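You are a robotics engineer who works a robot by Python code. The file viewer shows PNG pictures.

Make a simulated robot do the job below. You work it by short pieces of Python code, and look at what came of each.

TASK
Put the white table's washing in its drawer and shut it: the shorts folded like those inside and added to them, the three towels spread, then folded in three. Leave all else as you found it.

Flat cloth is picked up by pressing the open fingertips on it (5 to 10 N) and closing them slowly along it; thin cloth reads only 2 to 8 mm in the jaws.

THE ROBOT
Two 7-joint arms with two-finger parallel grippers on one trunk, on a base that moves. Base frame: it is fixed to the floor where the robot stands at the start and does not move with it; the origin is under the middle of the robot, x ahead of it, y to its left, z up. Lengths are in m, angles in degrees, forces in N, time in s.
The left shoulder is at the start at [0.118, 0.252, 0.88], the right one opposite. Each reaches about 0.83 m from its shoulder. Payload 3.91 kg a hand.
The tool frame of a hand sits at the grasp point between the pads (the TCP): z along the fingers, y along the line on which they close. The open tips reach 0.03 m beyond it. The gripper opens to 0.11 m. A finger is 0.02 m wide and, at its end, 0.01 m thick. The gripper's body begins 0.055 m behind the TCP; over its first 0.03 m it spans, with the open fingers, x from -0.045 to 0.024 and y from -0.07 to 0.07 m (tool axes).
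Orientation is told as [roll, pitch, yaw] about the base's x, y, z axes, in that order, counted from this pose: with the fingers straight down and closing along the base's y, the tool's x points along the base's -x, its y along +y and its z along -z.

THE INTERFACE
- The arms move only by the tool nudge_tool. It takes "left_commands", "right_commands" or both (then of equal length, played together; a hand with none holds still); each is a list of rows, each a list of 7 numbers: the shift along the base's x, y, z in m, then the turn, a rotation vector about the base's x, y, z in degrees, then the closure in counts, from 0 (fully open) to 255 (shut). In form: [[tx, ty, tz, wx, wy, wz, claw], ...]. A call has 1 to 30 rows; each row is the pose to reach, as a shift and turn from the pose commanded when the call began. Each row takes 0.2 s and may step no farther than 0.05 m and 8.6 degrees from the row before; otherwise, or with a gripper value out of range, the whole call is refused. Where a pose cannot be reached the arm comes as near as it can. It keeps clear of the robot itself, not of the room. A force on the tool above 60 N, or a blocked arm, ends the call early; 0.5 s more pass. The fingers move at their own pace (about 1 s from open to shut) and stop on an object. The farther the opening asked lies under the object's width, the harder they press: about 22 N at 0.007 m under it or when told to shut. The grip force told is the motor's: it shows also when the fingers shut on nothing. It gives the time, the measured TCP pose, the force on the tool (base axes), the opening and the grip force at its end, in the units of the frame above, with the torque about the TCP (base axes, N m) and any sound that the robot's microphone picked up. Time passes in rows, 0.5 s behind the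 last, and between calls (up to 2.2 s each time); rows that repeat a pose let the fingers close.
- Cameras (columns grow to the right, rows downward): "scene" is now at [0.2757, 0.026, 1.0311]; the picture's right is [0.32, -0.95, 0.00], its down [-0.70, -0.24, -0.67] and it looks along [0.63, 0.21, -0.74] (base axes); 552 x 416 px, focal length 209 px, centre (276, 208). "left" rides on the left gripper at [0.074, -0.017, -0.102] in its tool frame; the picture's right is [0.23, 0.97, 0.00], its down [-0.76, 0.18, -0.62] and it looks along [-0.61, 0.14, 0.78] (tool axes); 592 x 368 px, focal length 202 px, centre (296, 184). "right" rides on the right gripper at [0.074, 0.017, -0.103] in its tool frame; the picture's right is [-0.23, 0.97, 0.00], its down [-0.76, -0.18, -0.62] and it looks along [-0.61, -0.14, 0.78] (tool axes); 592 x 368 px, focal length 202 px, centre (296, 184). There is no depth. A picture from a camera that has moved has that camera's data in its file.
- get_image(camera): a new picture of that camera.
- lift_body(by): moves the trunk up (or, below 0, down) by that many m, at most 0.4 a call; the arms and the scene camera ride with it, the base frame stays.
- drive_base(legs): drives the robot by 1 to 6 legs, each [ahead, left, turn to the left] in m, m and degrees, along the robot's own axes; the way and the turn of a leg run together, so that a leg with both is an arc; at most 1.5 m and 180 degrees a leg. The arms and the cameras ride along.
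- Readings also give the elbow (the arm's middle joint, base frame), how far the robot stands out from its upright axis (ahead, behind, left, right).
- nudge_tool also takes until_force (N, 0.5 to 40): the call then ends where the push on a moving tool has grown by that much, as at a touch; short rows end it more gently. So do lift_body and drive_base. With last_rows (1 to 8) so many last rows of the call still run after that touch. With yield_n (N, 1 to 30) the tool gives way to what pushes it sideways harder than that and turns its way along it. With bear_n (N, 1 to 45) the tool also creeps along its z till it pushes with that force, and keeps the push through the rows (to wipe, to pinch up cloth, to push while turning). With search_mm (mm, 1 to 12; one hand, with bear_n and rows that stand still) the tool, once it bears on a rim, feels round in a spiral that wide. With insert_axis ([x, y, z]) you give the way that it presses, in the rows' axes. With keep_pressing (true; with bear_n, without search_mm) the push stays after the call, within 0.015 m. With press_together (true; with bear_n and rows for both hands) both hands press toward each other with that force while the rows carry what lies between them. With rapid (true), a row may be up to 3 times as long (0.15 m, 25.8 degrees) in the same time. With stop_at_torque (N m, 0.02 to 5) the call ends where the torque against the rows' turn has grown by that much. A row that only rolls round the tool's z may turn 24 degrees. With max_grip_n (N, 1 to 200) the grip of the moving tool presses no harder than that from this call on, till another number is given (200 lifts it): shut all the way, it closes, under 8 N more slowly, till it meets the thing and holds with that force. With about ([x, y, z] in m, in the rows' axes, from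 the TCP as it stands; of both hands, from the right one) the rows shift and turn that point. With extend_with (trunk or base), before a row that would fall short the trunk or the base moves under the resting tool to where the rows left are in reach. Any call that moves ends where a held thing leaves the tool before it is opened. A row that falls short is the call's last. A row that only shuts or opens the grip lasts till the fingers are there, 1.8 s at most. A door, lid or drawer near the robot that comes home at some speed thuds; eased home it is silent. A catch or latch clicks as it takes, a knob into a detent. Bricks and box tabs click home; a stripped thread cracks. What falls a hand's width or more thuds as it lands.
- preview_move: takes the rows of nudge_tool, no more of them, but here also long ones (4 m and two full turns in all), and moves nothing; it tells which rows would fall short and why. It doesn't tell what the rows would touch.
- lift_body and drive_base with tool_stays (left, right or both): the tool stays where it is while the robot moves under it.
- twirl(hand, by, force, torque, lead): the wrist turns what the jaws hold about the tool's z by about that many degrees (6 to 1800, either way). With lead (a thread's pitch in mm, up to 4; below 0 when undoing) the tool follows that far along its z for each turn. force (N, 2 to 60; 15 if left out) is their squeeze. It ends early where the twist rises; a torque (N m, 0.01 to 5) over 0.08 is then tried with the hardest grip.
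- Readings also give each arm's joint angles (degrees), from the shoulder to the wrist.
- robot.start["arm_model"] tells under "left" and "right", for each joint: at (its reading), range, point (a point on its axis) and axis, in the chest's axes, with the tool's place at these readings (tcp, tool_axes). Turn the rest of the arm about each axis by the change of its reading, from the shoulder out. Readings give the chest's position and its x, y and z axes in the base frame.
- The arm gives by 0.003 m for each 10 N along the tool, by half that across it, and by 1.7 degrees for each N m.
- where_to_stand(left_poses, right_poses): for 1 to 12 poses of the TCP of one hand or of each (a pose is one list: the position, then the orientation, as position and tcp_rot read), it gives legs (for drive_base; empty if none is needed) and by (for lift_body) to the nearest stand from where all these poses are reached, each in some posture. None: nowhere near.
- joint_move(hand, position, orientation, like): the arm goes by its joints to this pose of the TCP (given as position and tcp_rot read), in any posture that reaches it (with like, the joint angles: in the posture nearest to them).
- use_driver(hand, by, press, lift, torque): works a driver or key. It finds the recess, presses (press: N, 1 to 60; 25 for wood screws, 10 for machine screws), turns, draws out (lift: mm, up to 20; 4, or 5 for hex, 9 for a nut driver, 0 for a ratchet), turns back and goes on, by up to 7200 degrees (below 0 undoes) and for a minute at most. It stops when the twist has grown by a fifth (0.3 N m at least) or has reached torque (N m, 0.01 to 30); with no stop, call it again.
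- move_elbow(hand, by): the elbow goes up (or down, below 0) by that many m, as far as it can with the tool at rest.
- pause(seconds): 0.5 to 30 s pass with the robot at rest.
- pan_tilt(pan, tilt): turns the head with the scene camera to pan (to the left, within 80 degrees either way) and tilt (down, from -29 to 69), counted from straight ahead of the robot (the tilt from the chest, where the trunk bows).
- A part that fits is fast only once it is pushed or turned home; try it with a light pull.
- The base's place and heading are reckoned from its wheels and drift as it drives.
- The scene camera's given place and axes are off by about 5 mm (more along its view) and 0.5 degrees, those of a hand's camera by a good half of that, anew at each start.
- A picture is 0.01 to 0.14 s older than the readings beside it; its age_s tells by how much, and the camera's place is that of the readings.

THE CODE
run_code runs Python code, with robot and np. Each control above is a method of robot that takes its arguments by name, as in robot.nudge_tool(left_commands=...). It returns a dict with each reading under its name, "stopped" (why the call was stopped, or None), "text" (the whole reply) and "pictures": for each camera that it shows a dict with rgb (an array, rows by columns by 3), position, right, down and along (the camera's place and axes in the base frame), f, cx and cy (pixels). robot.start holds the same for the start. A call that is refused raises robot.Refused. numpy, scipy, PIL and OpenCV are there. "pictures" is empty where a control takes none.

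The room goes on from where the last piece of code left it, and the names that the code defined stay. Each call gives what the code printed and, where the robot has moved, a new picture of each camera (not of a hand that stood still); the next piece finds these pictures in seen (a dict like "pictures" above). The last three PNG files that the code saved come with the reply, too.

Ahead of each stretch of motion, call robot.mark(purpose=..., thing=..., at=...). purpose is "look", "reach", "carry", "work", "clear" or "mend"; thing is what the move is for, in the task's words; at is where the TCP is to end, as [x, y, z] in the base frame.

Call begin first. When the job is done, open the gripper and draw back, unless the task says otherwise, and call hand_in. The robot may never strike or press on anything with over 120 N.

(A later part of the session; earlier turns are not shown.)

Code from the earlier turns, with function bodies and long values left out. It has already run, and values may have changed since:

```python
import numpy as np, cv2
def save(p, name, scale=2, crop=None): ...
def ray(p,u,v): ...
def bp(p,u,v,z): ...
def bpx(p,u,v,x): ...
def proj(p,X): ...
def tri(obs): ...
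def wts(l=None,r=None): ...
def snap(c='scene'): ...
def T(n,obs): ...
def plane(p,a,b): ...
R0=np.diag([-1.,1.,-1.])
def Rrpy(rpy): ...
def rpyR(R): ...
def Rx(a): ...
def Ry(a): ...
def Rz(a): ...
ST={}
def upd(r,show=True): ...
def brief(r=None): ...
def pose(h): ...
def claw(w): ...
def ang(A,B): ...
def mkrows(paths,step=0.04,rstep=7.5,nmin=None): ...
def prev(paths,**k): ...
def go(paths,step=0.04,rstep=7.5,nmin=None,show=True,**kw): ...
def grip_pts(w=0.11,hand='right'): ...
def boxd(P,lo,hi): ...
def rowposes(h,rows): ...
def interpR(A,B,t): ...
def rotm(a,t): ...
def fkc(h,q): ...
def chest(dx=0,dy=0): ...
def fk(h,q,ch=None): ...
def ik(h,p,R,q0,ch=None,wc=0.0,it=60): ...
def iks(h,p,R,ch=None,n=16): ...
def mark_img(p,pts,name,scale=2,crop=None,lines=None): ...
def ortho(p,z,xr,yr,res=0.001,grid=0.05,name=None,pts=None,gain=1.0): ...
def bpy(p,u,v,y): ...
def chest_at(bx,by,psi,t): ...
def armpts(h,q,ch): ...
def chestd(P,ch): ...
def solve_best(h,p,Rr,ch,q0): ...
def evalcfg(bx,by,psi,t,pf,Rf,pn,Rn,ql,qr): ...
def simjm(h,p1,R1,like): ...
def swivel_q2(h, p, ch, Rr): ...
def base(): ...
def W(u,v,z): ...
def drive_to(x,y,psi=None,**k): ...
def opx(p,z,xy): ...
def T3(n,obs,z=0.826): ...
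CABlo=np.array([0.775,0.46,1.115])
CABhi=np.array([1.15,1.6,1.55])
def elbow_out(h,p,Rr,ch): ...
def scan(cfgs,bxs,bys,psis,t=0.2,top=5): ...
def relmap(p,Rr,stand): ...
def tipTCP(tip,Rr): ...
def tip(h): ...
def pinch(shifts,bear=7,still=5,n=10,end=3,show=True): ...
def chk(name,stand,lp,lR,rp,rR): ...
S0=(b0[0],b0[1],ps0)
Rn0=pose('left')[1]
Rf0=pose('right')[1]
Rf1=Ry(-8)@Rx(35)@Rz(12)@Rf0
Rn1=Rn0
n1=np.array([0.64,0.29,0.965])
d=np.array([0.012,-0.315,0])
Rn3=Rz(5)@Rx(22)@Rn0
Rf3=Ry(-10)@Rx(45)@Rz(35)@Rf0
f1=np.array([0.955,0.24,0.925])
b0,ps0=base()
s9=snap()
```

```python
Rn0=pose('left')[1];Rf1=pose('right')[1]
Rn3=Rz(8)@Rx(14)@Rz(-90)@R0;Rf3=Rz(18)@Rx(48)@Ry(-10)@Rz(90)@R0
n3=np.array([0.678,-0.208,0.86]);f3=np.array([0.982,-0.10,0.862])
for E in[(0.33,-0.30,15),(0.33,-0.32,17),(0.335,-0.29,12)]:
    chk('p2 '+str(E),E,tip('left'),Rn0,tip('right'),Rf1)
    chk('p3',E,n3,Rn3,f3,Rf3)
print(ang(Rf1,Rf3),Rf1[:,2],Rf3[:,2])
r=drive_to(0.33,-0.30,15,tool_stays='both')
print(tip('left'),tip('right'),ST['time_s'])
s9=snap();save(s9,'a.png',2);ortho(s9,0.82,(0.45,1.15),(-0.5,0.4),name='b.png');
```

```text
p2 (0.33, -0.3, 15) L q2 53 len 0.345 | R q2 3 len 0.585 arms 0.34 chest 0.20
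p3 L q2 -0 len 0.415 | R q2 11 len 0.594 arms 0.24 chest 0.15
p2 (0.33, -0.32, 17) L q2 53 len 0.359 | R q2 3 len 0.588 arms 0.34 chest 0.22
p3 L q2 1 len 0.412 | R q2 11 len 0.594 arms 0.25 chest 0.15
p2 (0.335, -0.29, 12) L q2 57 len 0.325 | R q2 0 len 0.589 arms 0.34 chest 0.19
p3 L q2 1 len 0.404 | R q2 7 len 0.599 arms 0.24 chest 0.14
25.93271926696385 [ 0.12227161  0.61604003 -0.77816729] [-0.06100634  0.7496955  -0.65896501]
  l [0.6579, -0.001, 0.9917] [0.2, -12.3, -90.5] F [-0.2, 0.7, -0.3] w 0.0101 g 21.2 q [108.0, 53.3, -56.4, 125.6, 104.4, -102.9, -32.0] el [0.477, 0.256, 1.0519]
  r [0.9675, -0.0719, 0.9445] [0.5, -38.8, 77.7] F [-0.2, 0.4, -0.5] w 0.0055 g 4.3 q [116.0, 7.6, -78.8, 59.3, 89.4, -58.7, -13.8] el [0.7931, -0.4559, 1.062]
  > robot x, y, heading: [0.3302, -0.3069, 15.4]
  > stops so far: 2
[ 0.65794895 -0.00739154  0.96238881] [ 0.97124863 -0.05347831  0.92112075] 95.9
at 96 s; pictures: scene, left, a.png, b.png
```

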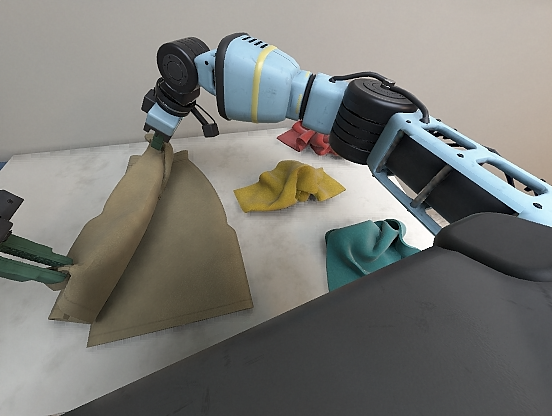

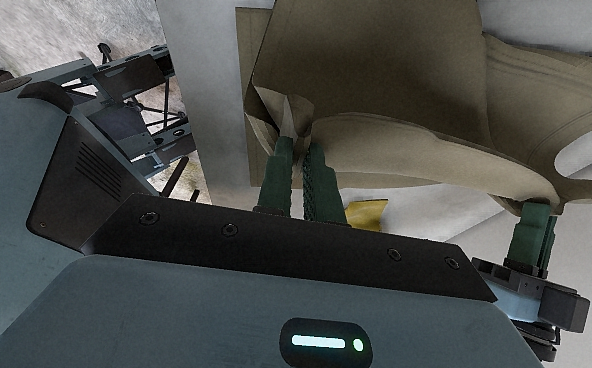

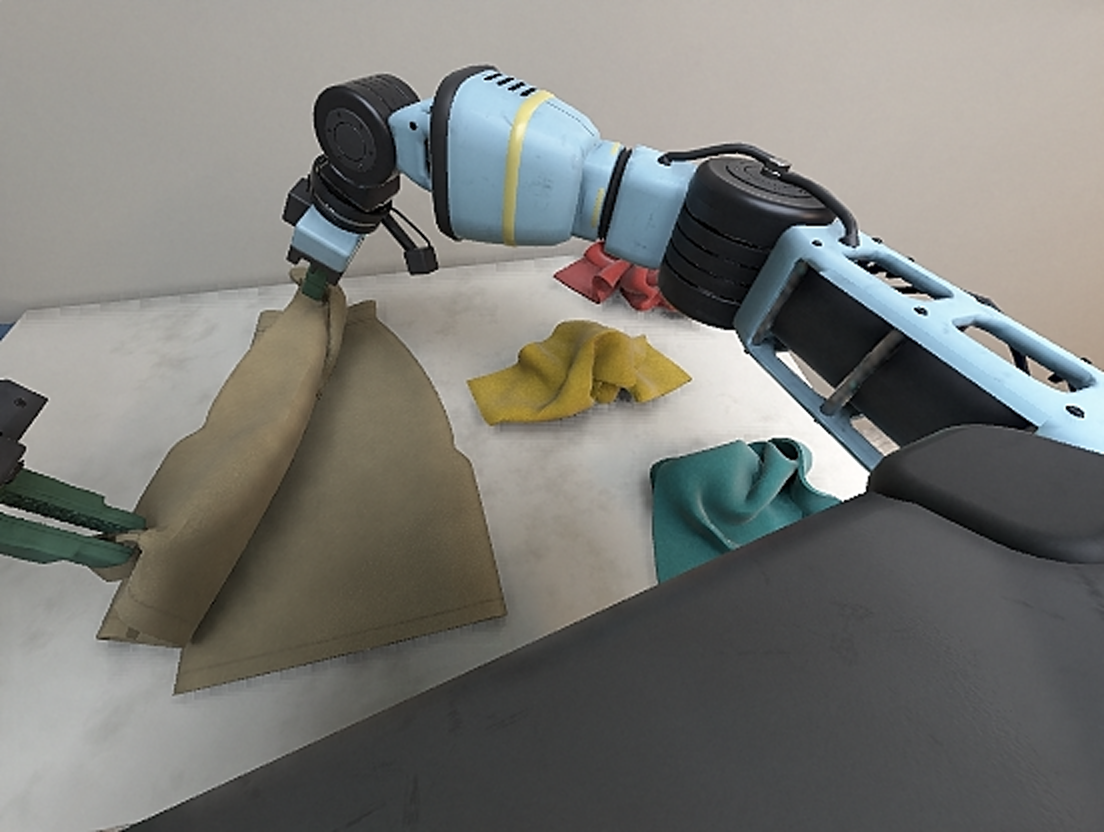

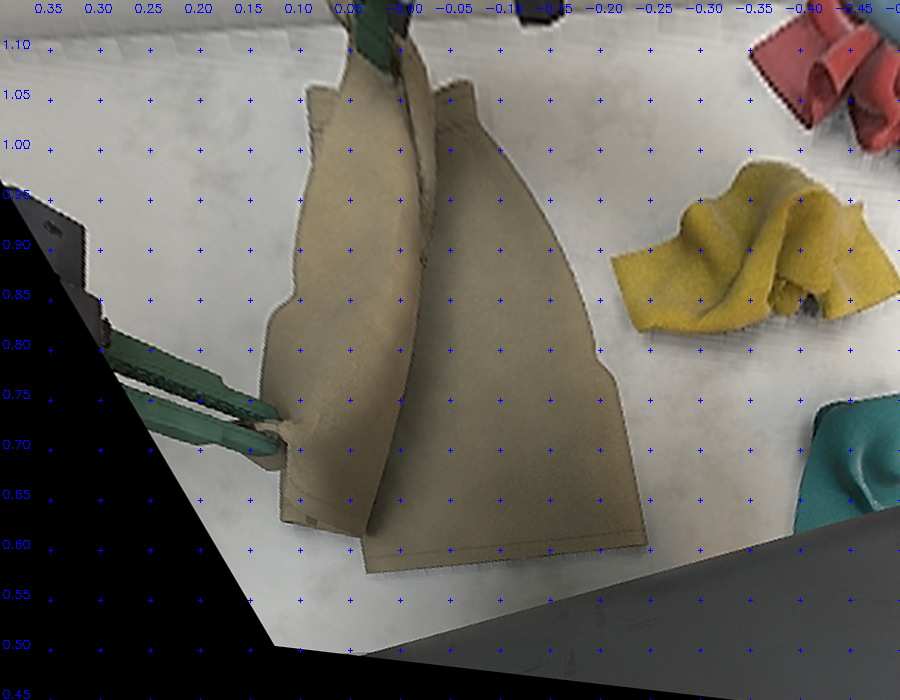

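```python
Rn3=Rz(6)@Rx(12)@Rz(-90)@R0;Rf3=Rz(16)@Rx(48)@Ry(-12)@Rz(90)@R0
n3=np.array([0.672,-0.208,0.868]);f3=np.array([0.982,-0.093,0.866])
path={'left':[(tipTCP([0.664,-0.12,0.945],interpR(Rn0,Rn3,0.5)),interpR(Rn0,Rn3,0.5),255,0.02),(tipTCP(n3,Rn3),Rn3,255,0.016)],
      'right':[(tipTCP([0.975,-0.072,0.90],interpR(Rf1,Rf3,0.5)),interpR(Rf1,Rf3,0.5),255,0.02),(tipTCP(f3,Rf3),Rf3,255,0.016)]}
o=prev(path)
if 'every row' in o['text']:
    r=go(path)
    print(tip('left'),tip('right'),ST['time_s'],ST['chest position'])
    s9=snap();save(s9,'a.png',2);ortho(s9,0.825,(0.45,1.15),(-0.5,0.4),name='b.png');
```

```text
rows 15
every row is in reach
  l [0.6727, -0.2134, 0.897] [0.0, 12.0, -83.8] F [1.7, 1.3, -0.1] w 0.0101 g 20.5 q [124.0, 6.9, -93.3, 113.5, 93.3, -98.0, 7.3] el [0.6531, 0.0539, 1.103]
  r [0.9817, -0.1154, 0.8854] [-11.6, -47.9, 105.7] F [-2.4, -0.3, 0.1] w 0.0043 g 21.5 q [103.7, 14.3, -70.2, 58.9, 99.0, -54.8, -53.3] el [0.7891, -0.4989, 0.9988]
  > left joints allow a turn about the tool's z of: [180.0, -160.0]
  > right joints allow a turn about the tool's z of: [230.0, -120.0]
  > robot x, y, heading: [0.3302, -0.3069, 15.4]
  > stops so far: 2
[ 0.67202637 -0.20719913  0.86765557] [ 0.98160694 -0.0927765   0.865698  ] 99.5 [0.3843, -0.2915, 1.0963]
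at 100 s; pictures: scene, right, left, a.png, b.png
```

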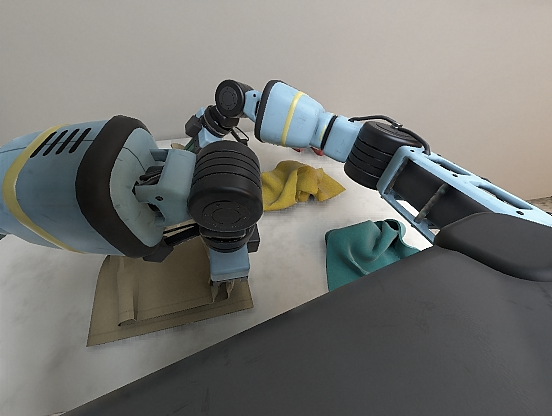

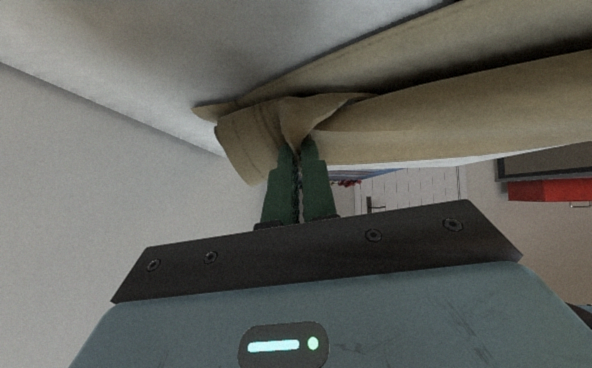

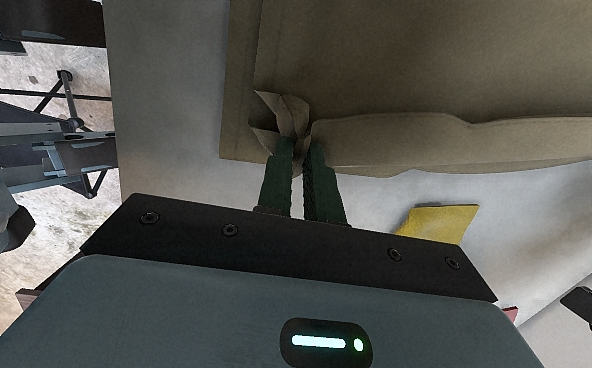

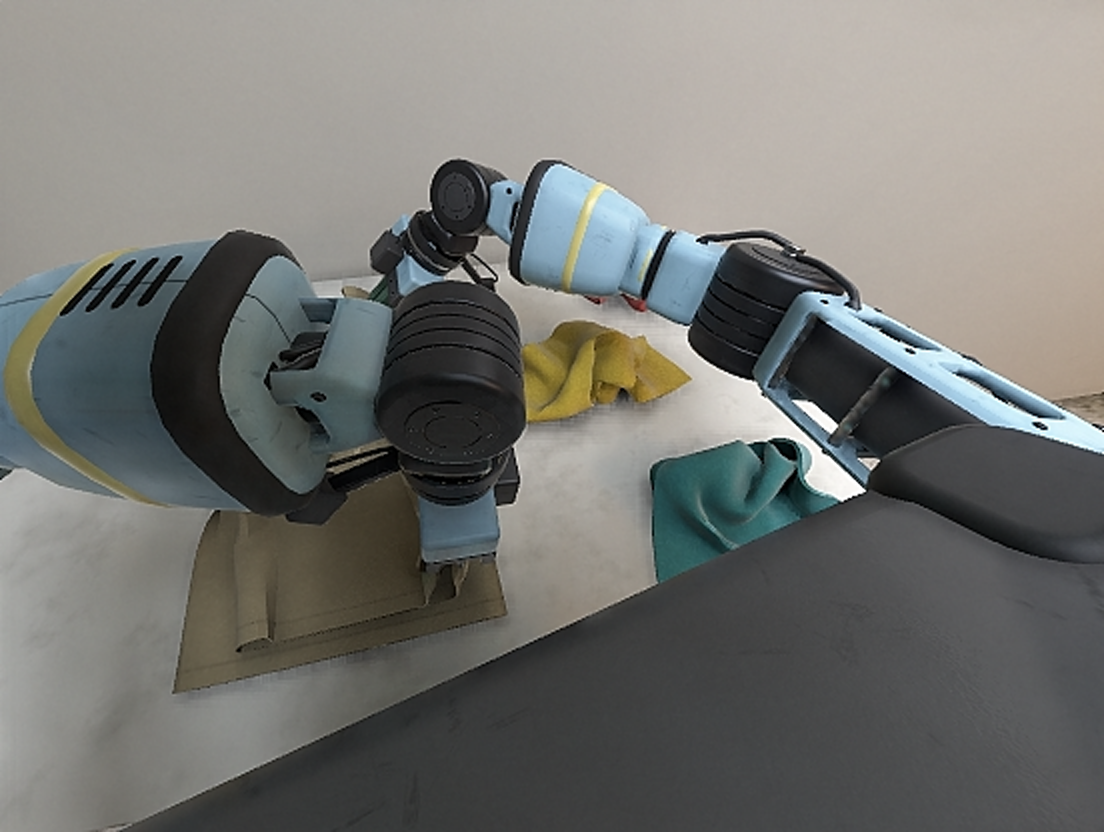

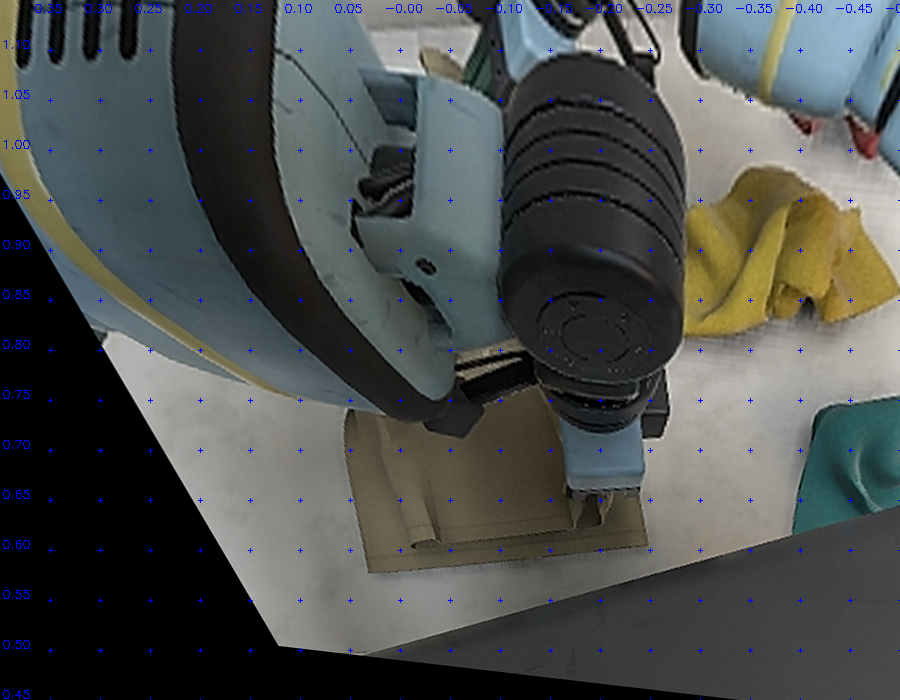

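```python
save(s9,'a.png',6,(75,240,265,355))
```

```text
at 100 s; pictures: a.png
```

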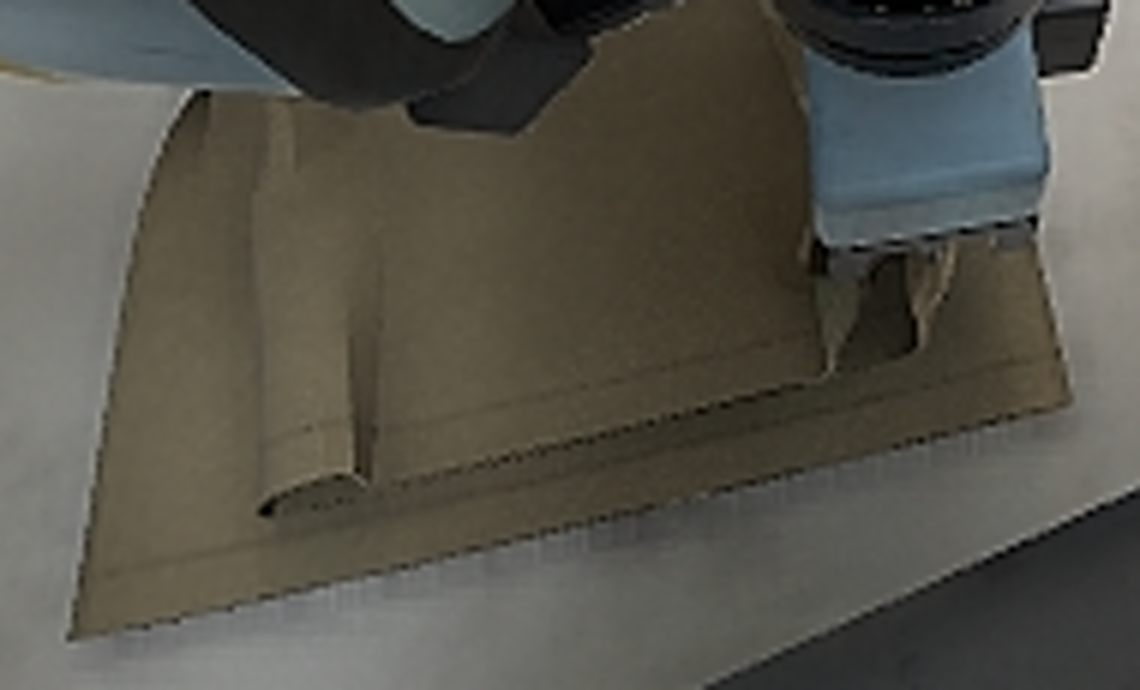

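```python
robot.mark(purpose="clear", thing="shorts", at=[0.66,0.0,1.0])
pL,RL=pose('left');pR,RR=pose('right')
path={'left':[(pL+[-0.004,-0.003,0],RL,claw(0.04)),(pL+[-0.004,-0.025,0.02],RL,None,0.012),(pL+[-0.004,-0.03,0.09],interpR(RL,Rz(-90)@R0,0.7),None,0.025),([0.64,0.02,1.02],Rz(-90)@R0,claw(0.055))],
      'right':[(pR+[0.004,-0.002,0],RR,claw(0.04)),(pR+[0.006,-0.03,0.018],RR,None,0.012),(pR+[-0.02,-0.07,0.08],interpR(RR,Rz(90)@R0,0.3),None,0.025),([0.82,-0.30,1.02],Rz(90)@R0,claw(0.055))]}
o=prev(path)
if 'every row' in o['text']:
    r=go(path)
    s9=snap();save(s9,'a.png',2);ortho(s9,0.825,(0.45,1.15),(-0.5,0.4),name='b.png');
```

```text
rows 15
every row is in reach
  l [0.6399, 0.0189, 1.02] [-0.1, 0.0, -90.0] F [-0.3, 0.6, 0.0] w 0.055 g 0.1 q [130.5, 55.6, -75.8, 127.7, 108.4, -103.9, -30.3] el [0.4659, 0.2599, 1.1269]
  r [0.8205, -0.2992, 1.0204] [-0.3, -0.2, 90.3] F [0.2, -0.2, 0.0] w 0.0542 g 0.0 q [132.6, 32.3, -82.9, 104.7, 102.9, -100.1, -0.8] el [0.7881, -0.601, 1.149]
  > left joints allow a turn about the tool's z of: [140.0, -210.0]
  > right joints allow a turn about the tool's z of: [190.0, -170.0]
  > robot x, y, heading: [0.3302, -0.307, 15.4]
  > stops so far: 2
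at 104 s; pictures: scene, right, left, a.png, b.png
```

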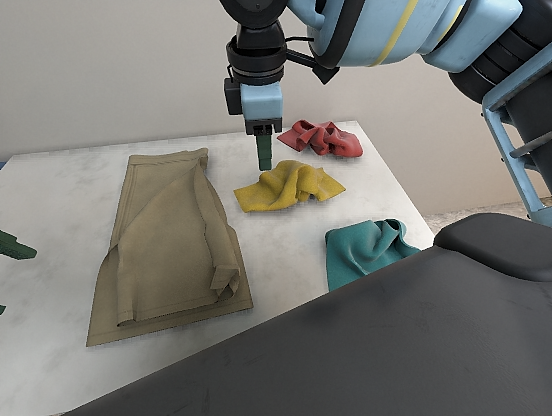

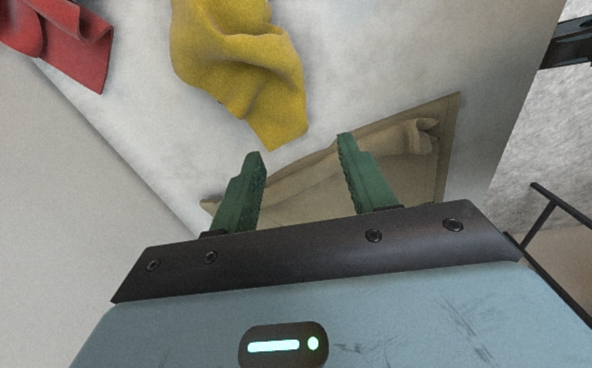

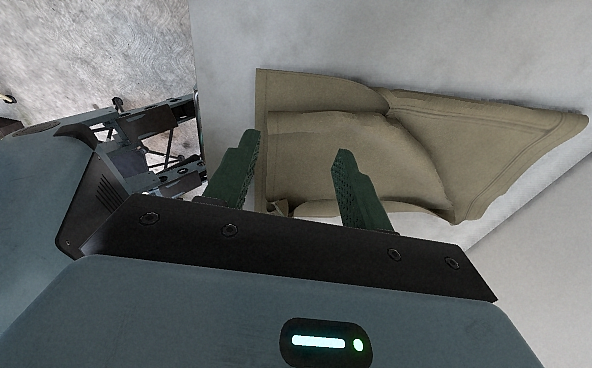

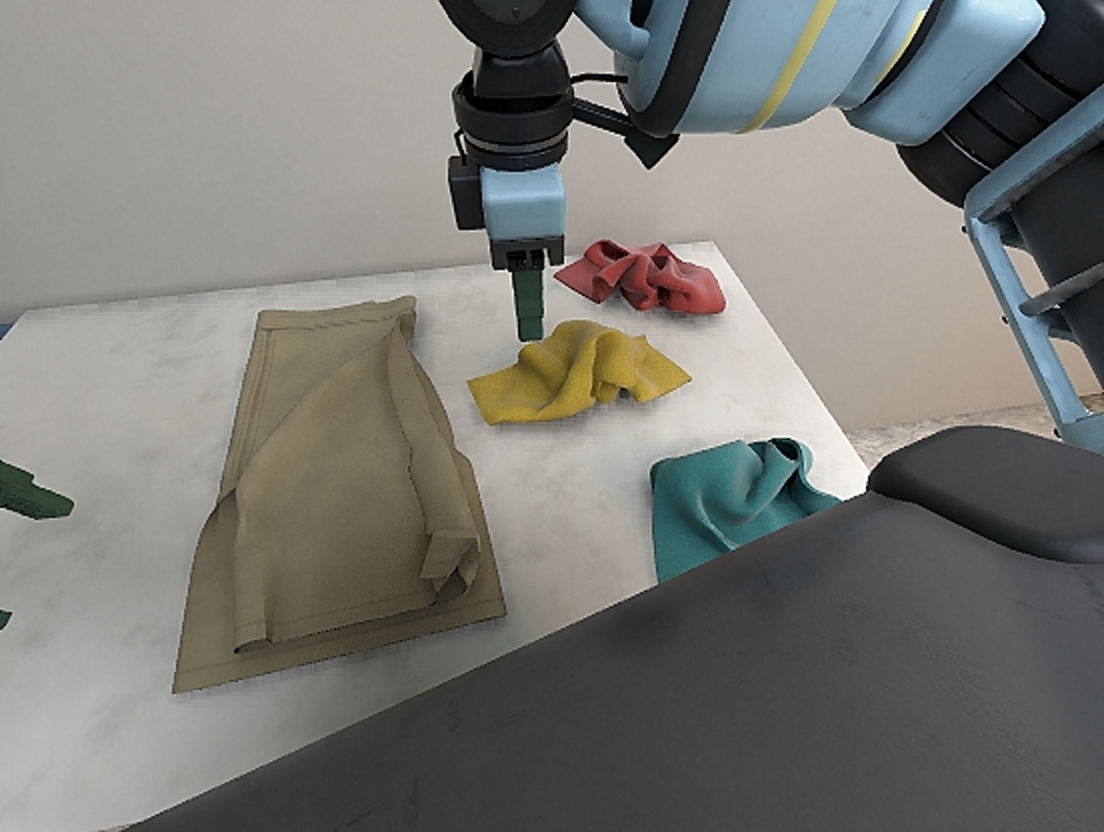

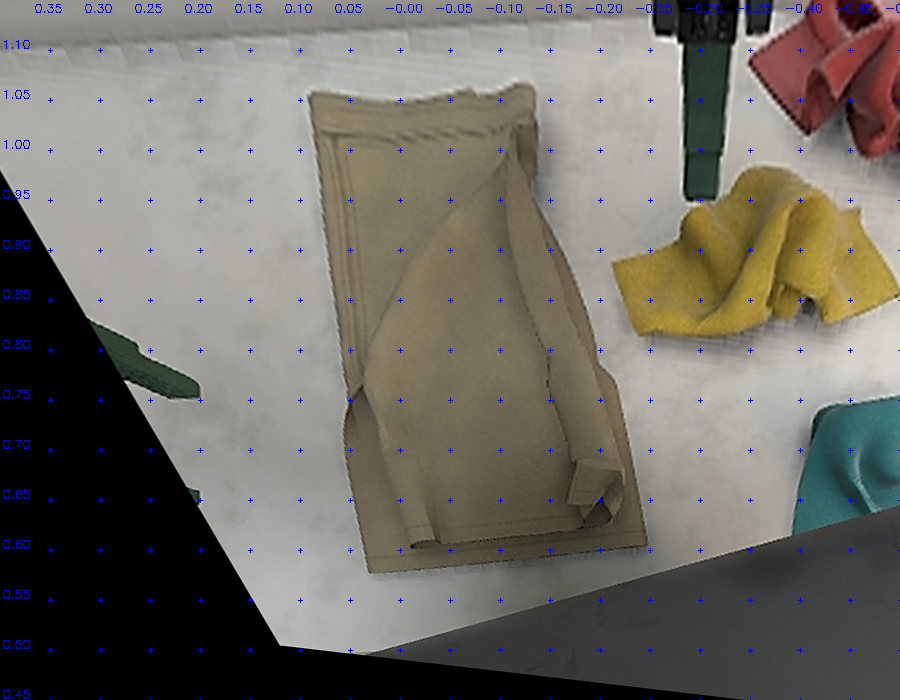

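```python
L9=seen['left'];R9=seen['right']
def scanm(states,bxs,bys,psis,t=0.2,top=5):
    res=[]
    for bx in bxs:
     for by in bys:
      for psi in psis:
        if any((lambda k:k[0]>0.475 and (abs(k[1]-0.41)<0.1 or abs(k[1]+0.63)<0.1))(np.array([bx,by,0])+Rz(psi)@[0.175,s,0]) for s in(0.14,-0.14)): continue
        if max((np.array([bx,by,0])+Rz(psi)@[0.06,s,0])[0] for s in(0.17,-0.17))>0.455: continue
        ch=chest_at(bx,by,psi,t);sc=99;info=[]
        for cfgs in states:
            qs=[];Ps=[];Ls=[]
            for h,p,Rr in cfgs:
                p=tipTCP(p,Rr);a,Ln=swivel_q2(h,p,ch,Rr);qs.append(a);Ls.append(Ln);Ps.append(elbow_out(h,p,Rr,ch))
            if any(P is None for P in Ps): sc=-99;break
            cab=min(boxd(P,CABlo,CABhi) for P in Ps);arms=np.linalg.norm(Ps[0][:,None]-Ps[1][None],axis=2).min() if len(Ps)>1 else 1
            chd=min(chestd(P[8:],ch) for P in Ps)
            sc=min(sc,min(qs),(cab-0.09)*200,(arms-0.15)*200,(chd-0.10)*200,(0.635-max(Ls))*400,(min(Ls)-0.24)*300)
            info.append('q2 %s L %s a%.2f c%.2f'%([round(q) for q in qs],[round(float(x),2) for x in Ls],arms,chd))
        if sc>-99: res.append((round(sc,1),round(bx,3),round(by,3),psi,*info))
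    for x in sorted(res,key=lambda x:-x[0])[:top]: print('  ',*x,sep=' | ')
G=dict(bxs=np.arange(0.24,0.36,0.02),psis=range(-40,41,5),bys=np.arange(-0.35,0.2,0.025),top=3)
for fh,nh in(('left','right'),('right','left')):
    Rf_=Ry(-18)@R0;Rn_=R0
    print(fh,'far');scanm([[(fh,[1.04,-0.125,0.825],Rf_),(nh,[0.66,-0.19,0.84],Rn_)],[(fh,[1.04,0.0,0.96],Rf_),(nh,[0.6,-0.1,1.02],Rx(25)@Rn_)],[(fh,[1.045,-0.07,0.835],Rf_),(nh,[0.615,-0.24,0.84],Rx(45)@Rn_ if nh=='right' else Rn_)]],**G)
save(s9,'a.png',7,(175,135,260,320));save(R9,'b.png',7,(340,80,470,200));save(L9,'c.png',6,(240,90,500,240))
```

```text
left far
   | 10.2 | 0.3 | 0.1 | -35 | q2 [13, 14] L [0.61, 0.45] a0.30 c0.22 | q2 [36, 21] L [0.54, 0.41] a0.40 c0.17 | q2 [24, 37] L [0.58, 0.48] a0.46 c0.31
   | 9.9 | 0.3 | 0.075 | -35 | q2 [19, 11] L [0.59, 0.44] a0.31 c0.22 | q2 [41, 18] L [0.53, 0.41] a0.40 c0.15 | q2 [29, 36] L [0.57, 0.46] a0.46 c0.30
   | 8.7 | 0.28 | 0.075 | -35 | q2 [16, 9] L [0.61, 0.46] a0.30 c0.22 | q2 [39, 16] L [0.55, 0.43] a0.39 c0.16 | q2 [27, 33] L [0.58, 0.48] a0.46 c0.30
right far
   | -19.2 | 0.34 | -0.2 | 20 | q2 [18, -10] L [0.56, 0.42] a0.22 c0.11 | q2 [-12, -8] L [0.64, 0.4] a0.16 c0.02 | q2 [7, -19] L [0.59, 0.42] a0.14 c0.06
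   | -20.5 | 0.34 | -0.175 | 15 | q2 [13, -10] L [0.57, 0.42] a0.20 c0.11 | q2 [-21, -8] L [0.64, 0.4] a0.13 c0.02 | q2 [2, -19] L [0.6, 0.42] a0.13 c0.06
   | -22.9 | 0.32 | -0.15 | 15 | q2 [15, -14] L [0.57, 0.45] a0.18 c0.12 | q2 [-19, -13] L [0.64, 0.43] a0.10 c0.03 | q2 [4, -23] L [0.6, 0.46] a0.10 c0.07
at 104 s; pictures: a.png, b.png, c.png
```

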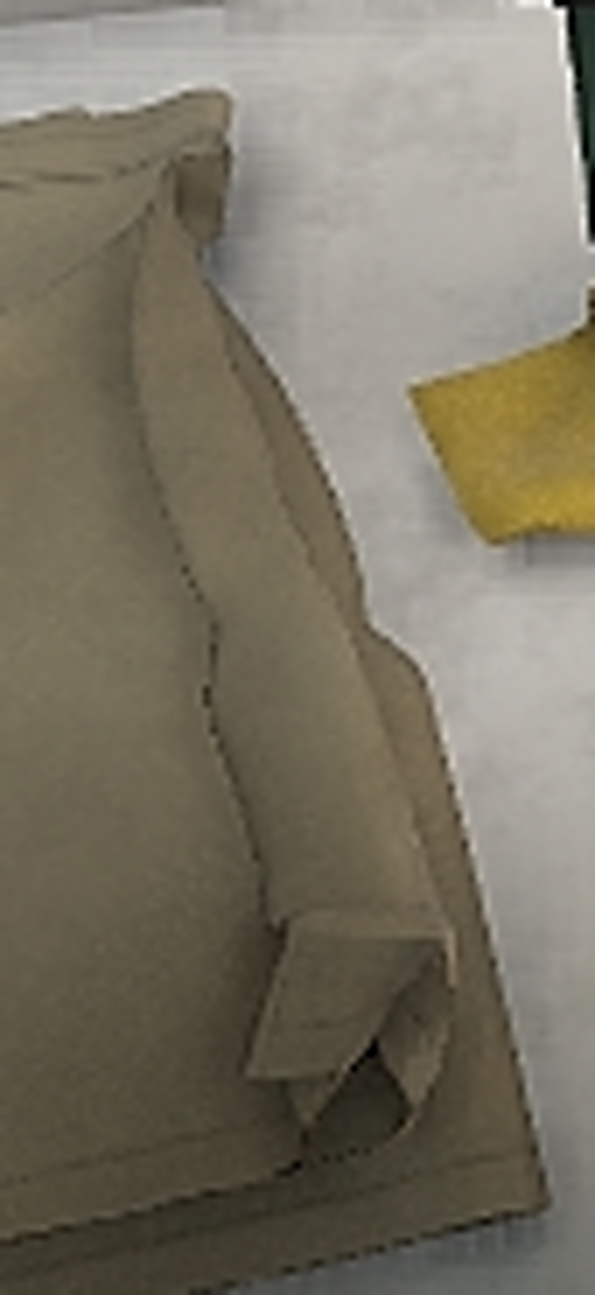

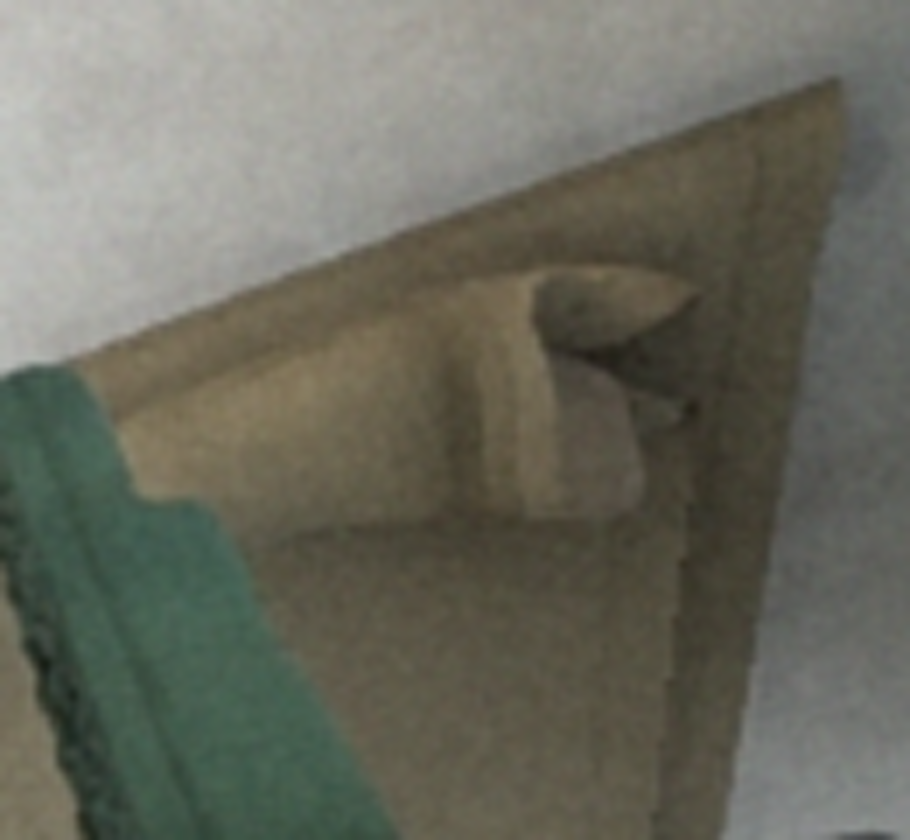

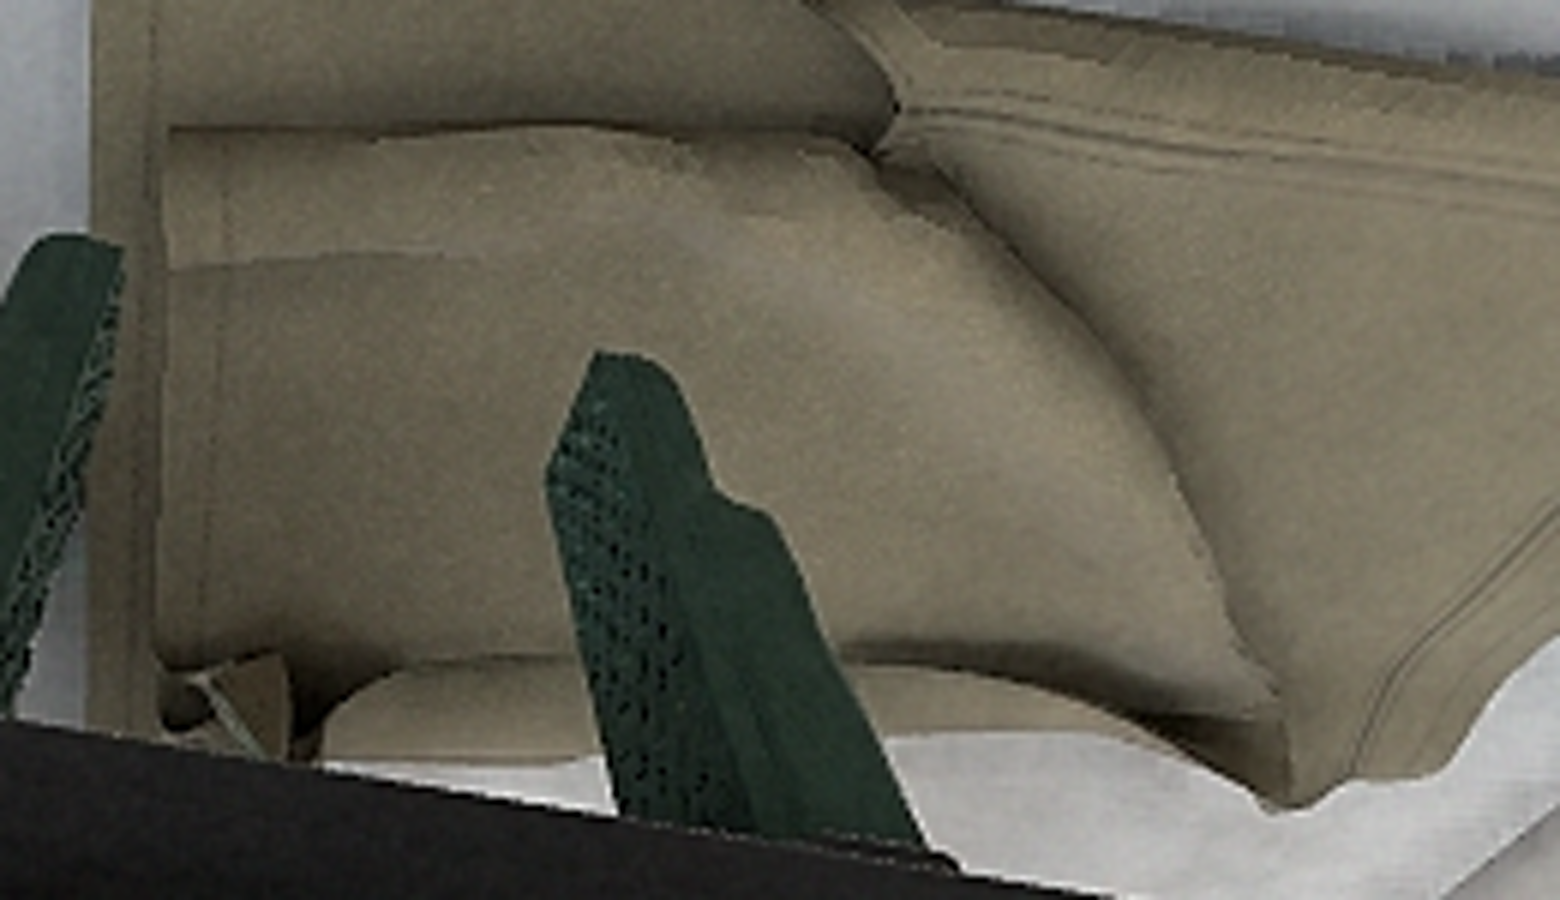

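```python
def T(n,obs):
    X,e=tri(obs);print(n,np.round(X,4),[np.round(a,1).tolist() for a in e]);return X
a=lambda u,v:(s9,175+u/7,135+v/7);b=lambda u,v:(R9,340+u/7,80+v/7);c=lambda u,v:(L9,240+u/6,90+v/6)
T('tab corner',[a(245,1075),b(640,505),c(187,680)])
T('tab corner2',[a(245,1075),c(187,680)])
T('pleat top',[a(288,915),b(530,517),c(285,655)])
T('lower corner',[a(548,1208),b(838,78)])
T('hem fold',[a(305,1160),b(692,410),c(160,665)])
T('waist corner',[a(228,92),(R9,200,202),c(1455,765)])
T('waist fold corner',[(s9,129.5,156),(L9,589,117)])
T('lower inner hem',[(s9,86.5,346.5),(L9,256.5,68)])
```

```text
tab corner [ 0.6379 -0.1746  0.85  ] [[0.5, 1.6], [-0.6, 1.0], [0.8, 0.5]]
tab corner2 [ 0.6383 -0.1735  0.851 ] [[-0.2, 1.3], [1.1, 0.5]]
pleat top [ 0.6693 -0.1758  0.8447] [[-3.2, 7.9], [-7.9, 0.7], [0.9, 6.0]]
lower corner [ 0.6037 -0.2496  0.8266] [[1.3, 0.4], [-1.0, 2.0]]
hem fold [ 0.6235 -0.1863  0.8335] [[0.4, -0.8], [-2.3, 0.9], [-2.1, 0.1]]
waist corner [ 1.0688 -0.1317  0.8251] [[-0.4, -0.9], [-2.7, 3.0], [-6.2, -2.4]]
waist fold corner [1.0466 0.0854 0.8362] [[-0.5, -1.1], [-3.4, -0.7]]
lower inner hem [0.5799 0.0359 0.8179] [[0.5, -0.8], [-0.9, -0.5]]
at 104 s; pictures: none, as the robot has not moved
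```

```python
SA=(0.30,0.08,-35)
Rnear=Rx(-50)@R0;Rfar=Rz(5)@Ry(-18)@R0
hn=tipTCP([0.648,-0.135,0.905],Rnear);hf=tipTCP([1.02,-0.11,0.90],Rfar)
ch=chest_at(*SA,0.2)
for nm,Rr in(('cam near',Rnear),('cam far',Rx(-50)@Rz(180)@R0)):
    print(nm,ik('right',hn,Rr,ST['right_joint angles'],ch,wc=0.15))
    print('   end',ik('right',[0.615,-0.26,0.87],Rx(100)@Rr,ST['right_joint angles'],ch,wc=0.15))
print(ik('left',hf,Rfar,ST['left_joint angles'],ch,wc=0.15))
pl_,Rl_=relmap(hf,Rfar,SA);pr_,Rr_=relmap(hn,Rnear,SA)
print(pl_,pr_)
path={'left':[(pl_,Rl_,claw(0.036))],'right':[(pr_,Rr_,claw(0.036))]}
o=prev(path)
```

```text
cam near (array([ 145.47725207,  -21.30439253, -112.86207307,   94.65081229,
         97.47731995, -106.06031703,   71.83043813]), np.float64(3.6624886266724183e-07), np.float64(1.6956074726310355))
   end (array([101.92757708,  40.93312994, -78.78352406,  96.15492417,
       123.9969226 , -75.68252541,  12.31228774]), np.float64(3.8590696648375065e-06), np.float64(39.31747458622358))
cam far (array([ 145.45961113,  -21.3048483 , -112.85403764,   94.6596419 ,
         97.46966511, -106.0705773 , -108.15102697]), np.float64(3.6782807295099134e-07), np.float64(1.6951516972447784))
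   end (array([  86.96593283,   36.16831817,  -57.06270547,   96.17596625,
        111.77067244,  -87.68052735, -161.27306984]), np.float64(2.7238188826557254e-07), np.float64(10.726930159282603))
(array([125.16536425,  26.81051507, -92.86837624,  64.06401913,
        76.14600008, -86.70085548,  77.59425623]), np.float64(7.882065988455734e-06), np.float64(28.299144521345553))
[0.93027859 0.11902808 0.9285317 ] [ 0.69997647 -0.1612587   0.92428363]
rows 20
right hand would fall short: row 18, 19, 20 (row 18: the arm would meet the robot's body; short by 0.01 m and 3.0 degrees; the last pose is in reach with the trunk moved by 0.15 m; with extend_with the robot looks for a place from which the rows are in reach)
at 104 s; pictures: scene
```

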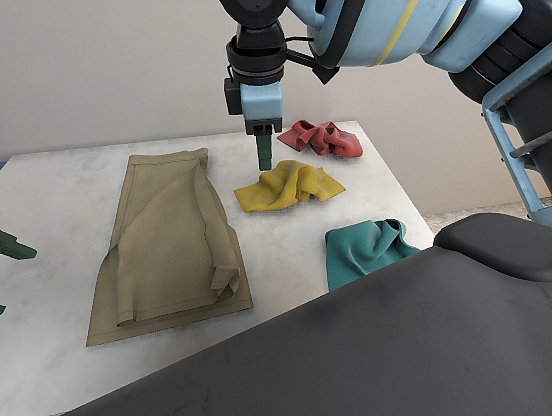

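```python
def Rdir(az,tilt,spin=0):
    """fingers point to azimuth az, tilt degrees from straight down; spin 0: jaws close sideways (camera under), 90/-90: jaws close in the upright plane"""
    return Rz(az)@Ry(-tilt)@Rz(spin)@R0
G=dict(bxs=np.arange(0.22,0.36,0.02),psis=range(-45,1,5),bys=np.arange(-0.1,0.25,0.025),top=3)
for az,tl in((-40,50),(-55,50),(-65,45)):
    Rn_=Rdir(az,tl,90);Rf_=Rdir(0,22)
    print(az,tl);scanm([[('left',[1.04,-0.125,0.825],Rf_),('right',[0.65,-0.187,0.85],Rn_)],[('left',[1.04,0.0,0.96],Rf_),('right',[0.6,-0.1,1.02],Rx(50)@Rn_)],[('left',[1.045,-0.07,0.835],Rf_),('right',[0.615,-0.24,0.84],Rx(95)@Rn_)]],**G)
```

```text
-40 50
   | 6.1 | 0.28 | 0.175 | -45 | q2 [16, 11] L [0.62, 0.38] a0.34 c0.18 | q2 [42, 26] L [0.54, 0.35] a0.42 c0.13 | q2 [29, 38] L [0.59, 0.49] a0.50 c0.33
   | 3.9 | 0.26 | 0.15 | -45 | q2 [20, 5] L [0.62, 0.4] a0.32 c0.18 | q2 [44, 20] L [0.55, 0.36] a0.40 c0.12 | q2 [32, 35] L [0.59, 0.49] a0.50 c0.32
   | 3.7 | 0.28 | 0.15 | -40 | q2 [11, 13] L [0.62, 0.36] a0.32 c0.17 | q2 [37, 28] L [0.55, 0.32] a0.41 c0.12 | q2 [24, 46] L [0.59, 0.46] a0.50 c0.33
-55 50
   | 3.3 | 0.28 | 0.175 | -45 | q2 [16, 3] L [0.62, 0.41] a0.30 c0.19 | q2 [42, 19] L [0.54, 0.38] a0.41 c0.12 | q2 [29, 34] L [0.59, 0.51] a0.49 c0.32
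   | 0.9 | 0.28 | 0.15 | -40 | q2 [11, 5] L [0.62, 0.39] a0.28 c0.17 | q2 [37, 21] L [0.55, 0.36] a0.40 c0.10 | q2 [24, 42] L [0.59, 0.47] a0.49 c0.33
   | 0.7 | 0.3 | 0.15 | -35 | q2 [1, 12] L [0.63, 0.35] a0.28 c0.16 | q2 [29, 29] L [0.56, 0.32] a0.42 c0.10 | q2 [16, 54] L [0.6, 0.44] a0.49 c0.31
-65 45
   | 1.7 | 0.28 | 0.125 | -35 | q2 [5, 3] L [0.63, 0.4] a0.25 c0.17 | q2 [32, 21] L [0.56, 0.37] a0.40 c0.11 | q2 [19, 45] L [0.6, 0.47] a0.48 c0.31
   | 1.6 | 0.28 | 0.15 | -40 | q2 [11, 2] L [0.62, 0.42] a0.26 c0.18 | q2 [37, 19] L [0.55, 0.39] a0.40 c0.12 | q2 [24, 37] L [0.59, 0.5] a0.48 c0.33
   | 0.8 | 0.3 | 0.15 | -35 | q2 [1, 9] L [0.63, 0.38] a0.26 c0.17 | q2 [29, 27] L [0.56, 0.35] a0.41 c0.12 | q2 [16, 49] L [0.6, 0.47] a0.48 c0.31
at 104 s; pictures: none, as the robot has not moved
```

```python
SA=(0.28,0.15,-40)
Rfar=Rdir(0,22)
ch=chest_at(*SA,0.2)
for sp in(90,-90):
    Rr=Rdir(-50,50,sp);print(sp,np.round(Rr,2).tolist())
    for pp,R_ in((tipTCP([0.65,-0.187,0.85],Rr),Rr),([0.6,-0.26,0.87],Rx(95)@Rr)):
        q,e,mg=ik('right',pp,R_,ST['right_joint angles'],ch,wc=0.15);print('   ',np.round(q),round(e,4),round(mg))
Rnear=Rdir(-50,50,90)
hn=tipTCP([0.635,-0.175,0.915],Rnear);hf=tipTCP([0.93,-0.04,0.93],Rfar)
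pl_,Rl_=relmap(hf,Rfar,SA);pr_,Rr_=relmap(hn,Rnear,SA)
print(pl_,pr_)
path={'left':[(pl_,Rl_,claw(0.036))],'right':[(pr_,Rr_,claw(0.036))]}
o=prev(path)
```

```text
90 [[-0.77, -0.41, 0.49], [-0.64, 0.49, -0.59], [-0.0, -0.77, -0.64]]
    [ 130.    6. -115.  118.   46.  -95.   39.] 0.0 20
    [ 91.  47. -69.  99. 119. -56. -21.] 0.0 45
-90 [[0.77, 0.41, 0.49], [0.64, -0.49, -0.59], [-0.0, 0.77, -0.64]]
    [  55.   -6.  -50.  118.  -30. -109.  135.] 0.0 6
    [  65.   27.  -25.   99.   91.  -85. -172.] 0.0716 0
[0.8493128  0.11089776 0.95781552] [ 0.77642451 -0.20149854  0.93428363]
rows 20
every row is in reach
at 104 s; pictures: scene
```

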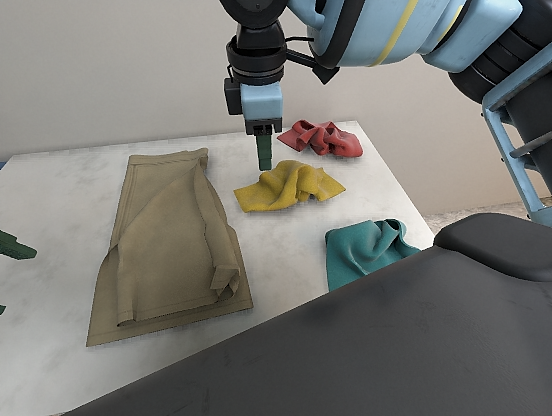

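```python
robot.mark(purpose="mend", thing="shorts: top leg's corners", at=[0.635,-0.17,0.87])
r=go(path,show=False)
if not r['stopped']:
    r=drive_to(*SA)
    upd(robot.pan_tilt(pan=12,tilt=52),False)
    sA=snap();LA=snap('left');RA=snap('right')
    save(sA,'a.png',2);save(RA,'b.png',2);ortho(sA,0.828,(0.5,1.15),(-0.4,0.25),res=0.0008,name='c.png')
```

```text
l [0.9159, -0.026, 0.9577] [0.2, -21.9, -0.1] F [0.3, 0.6, 0.0] w 0.0371 g 0.1 q [123.7, 39.9, -85.7, 92.2, 70.3, -96.6, 89.8] el [0.8271, 0.279, 1.101]
  r [0.6166, -0.1444, 0.9345] [-49.8, -0.3, 39.7] F [0.7, -0.3, -0.4] w 0.0363 g 0.1 q [133.8, 8.7, -105.7, 123.7, 52.6, -100.9, 36.0] el [0.4081, -0.3038, 1.152]
  > robot x, y, heading: [0.2735, 0.1617, -39.8]
  > stops so far: 2
at 115 s; pictures: scene, right, left, a.png, b.png, c.png
```

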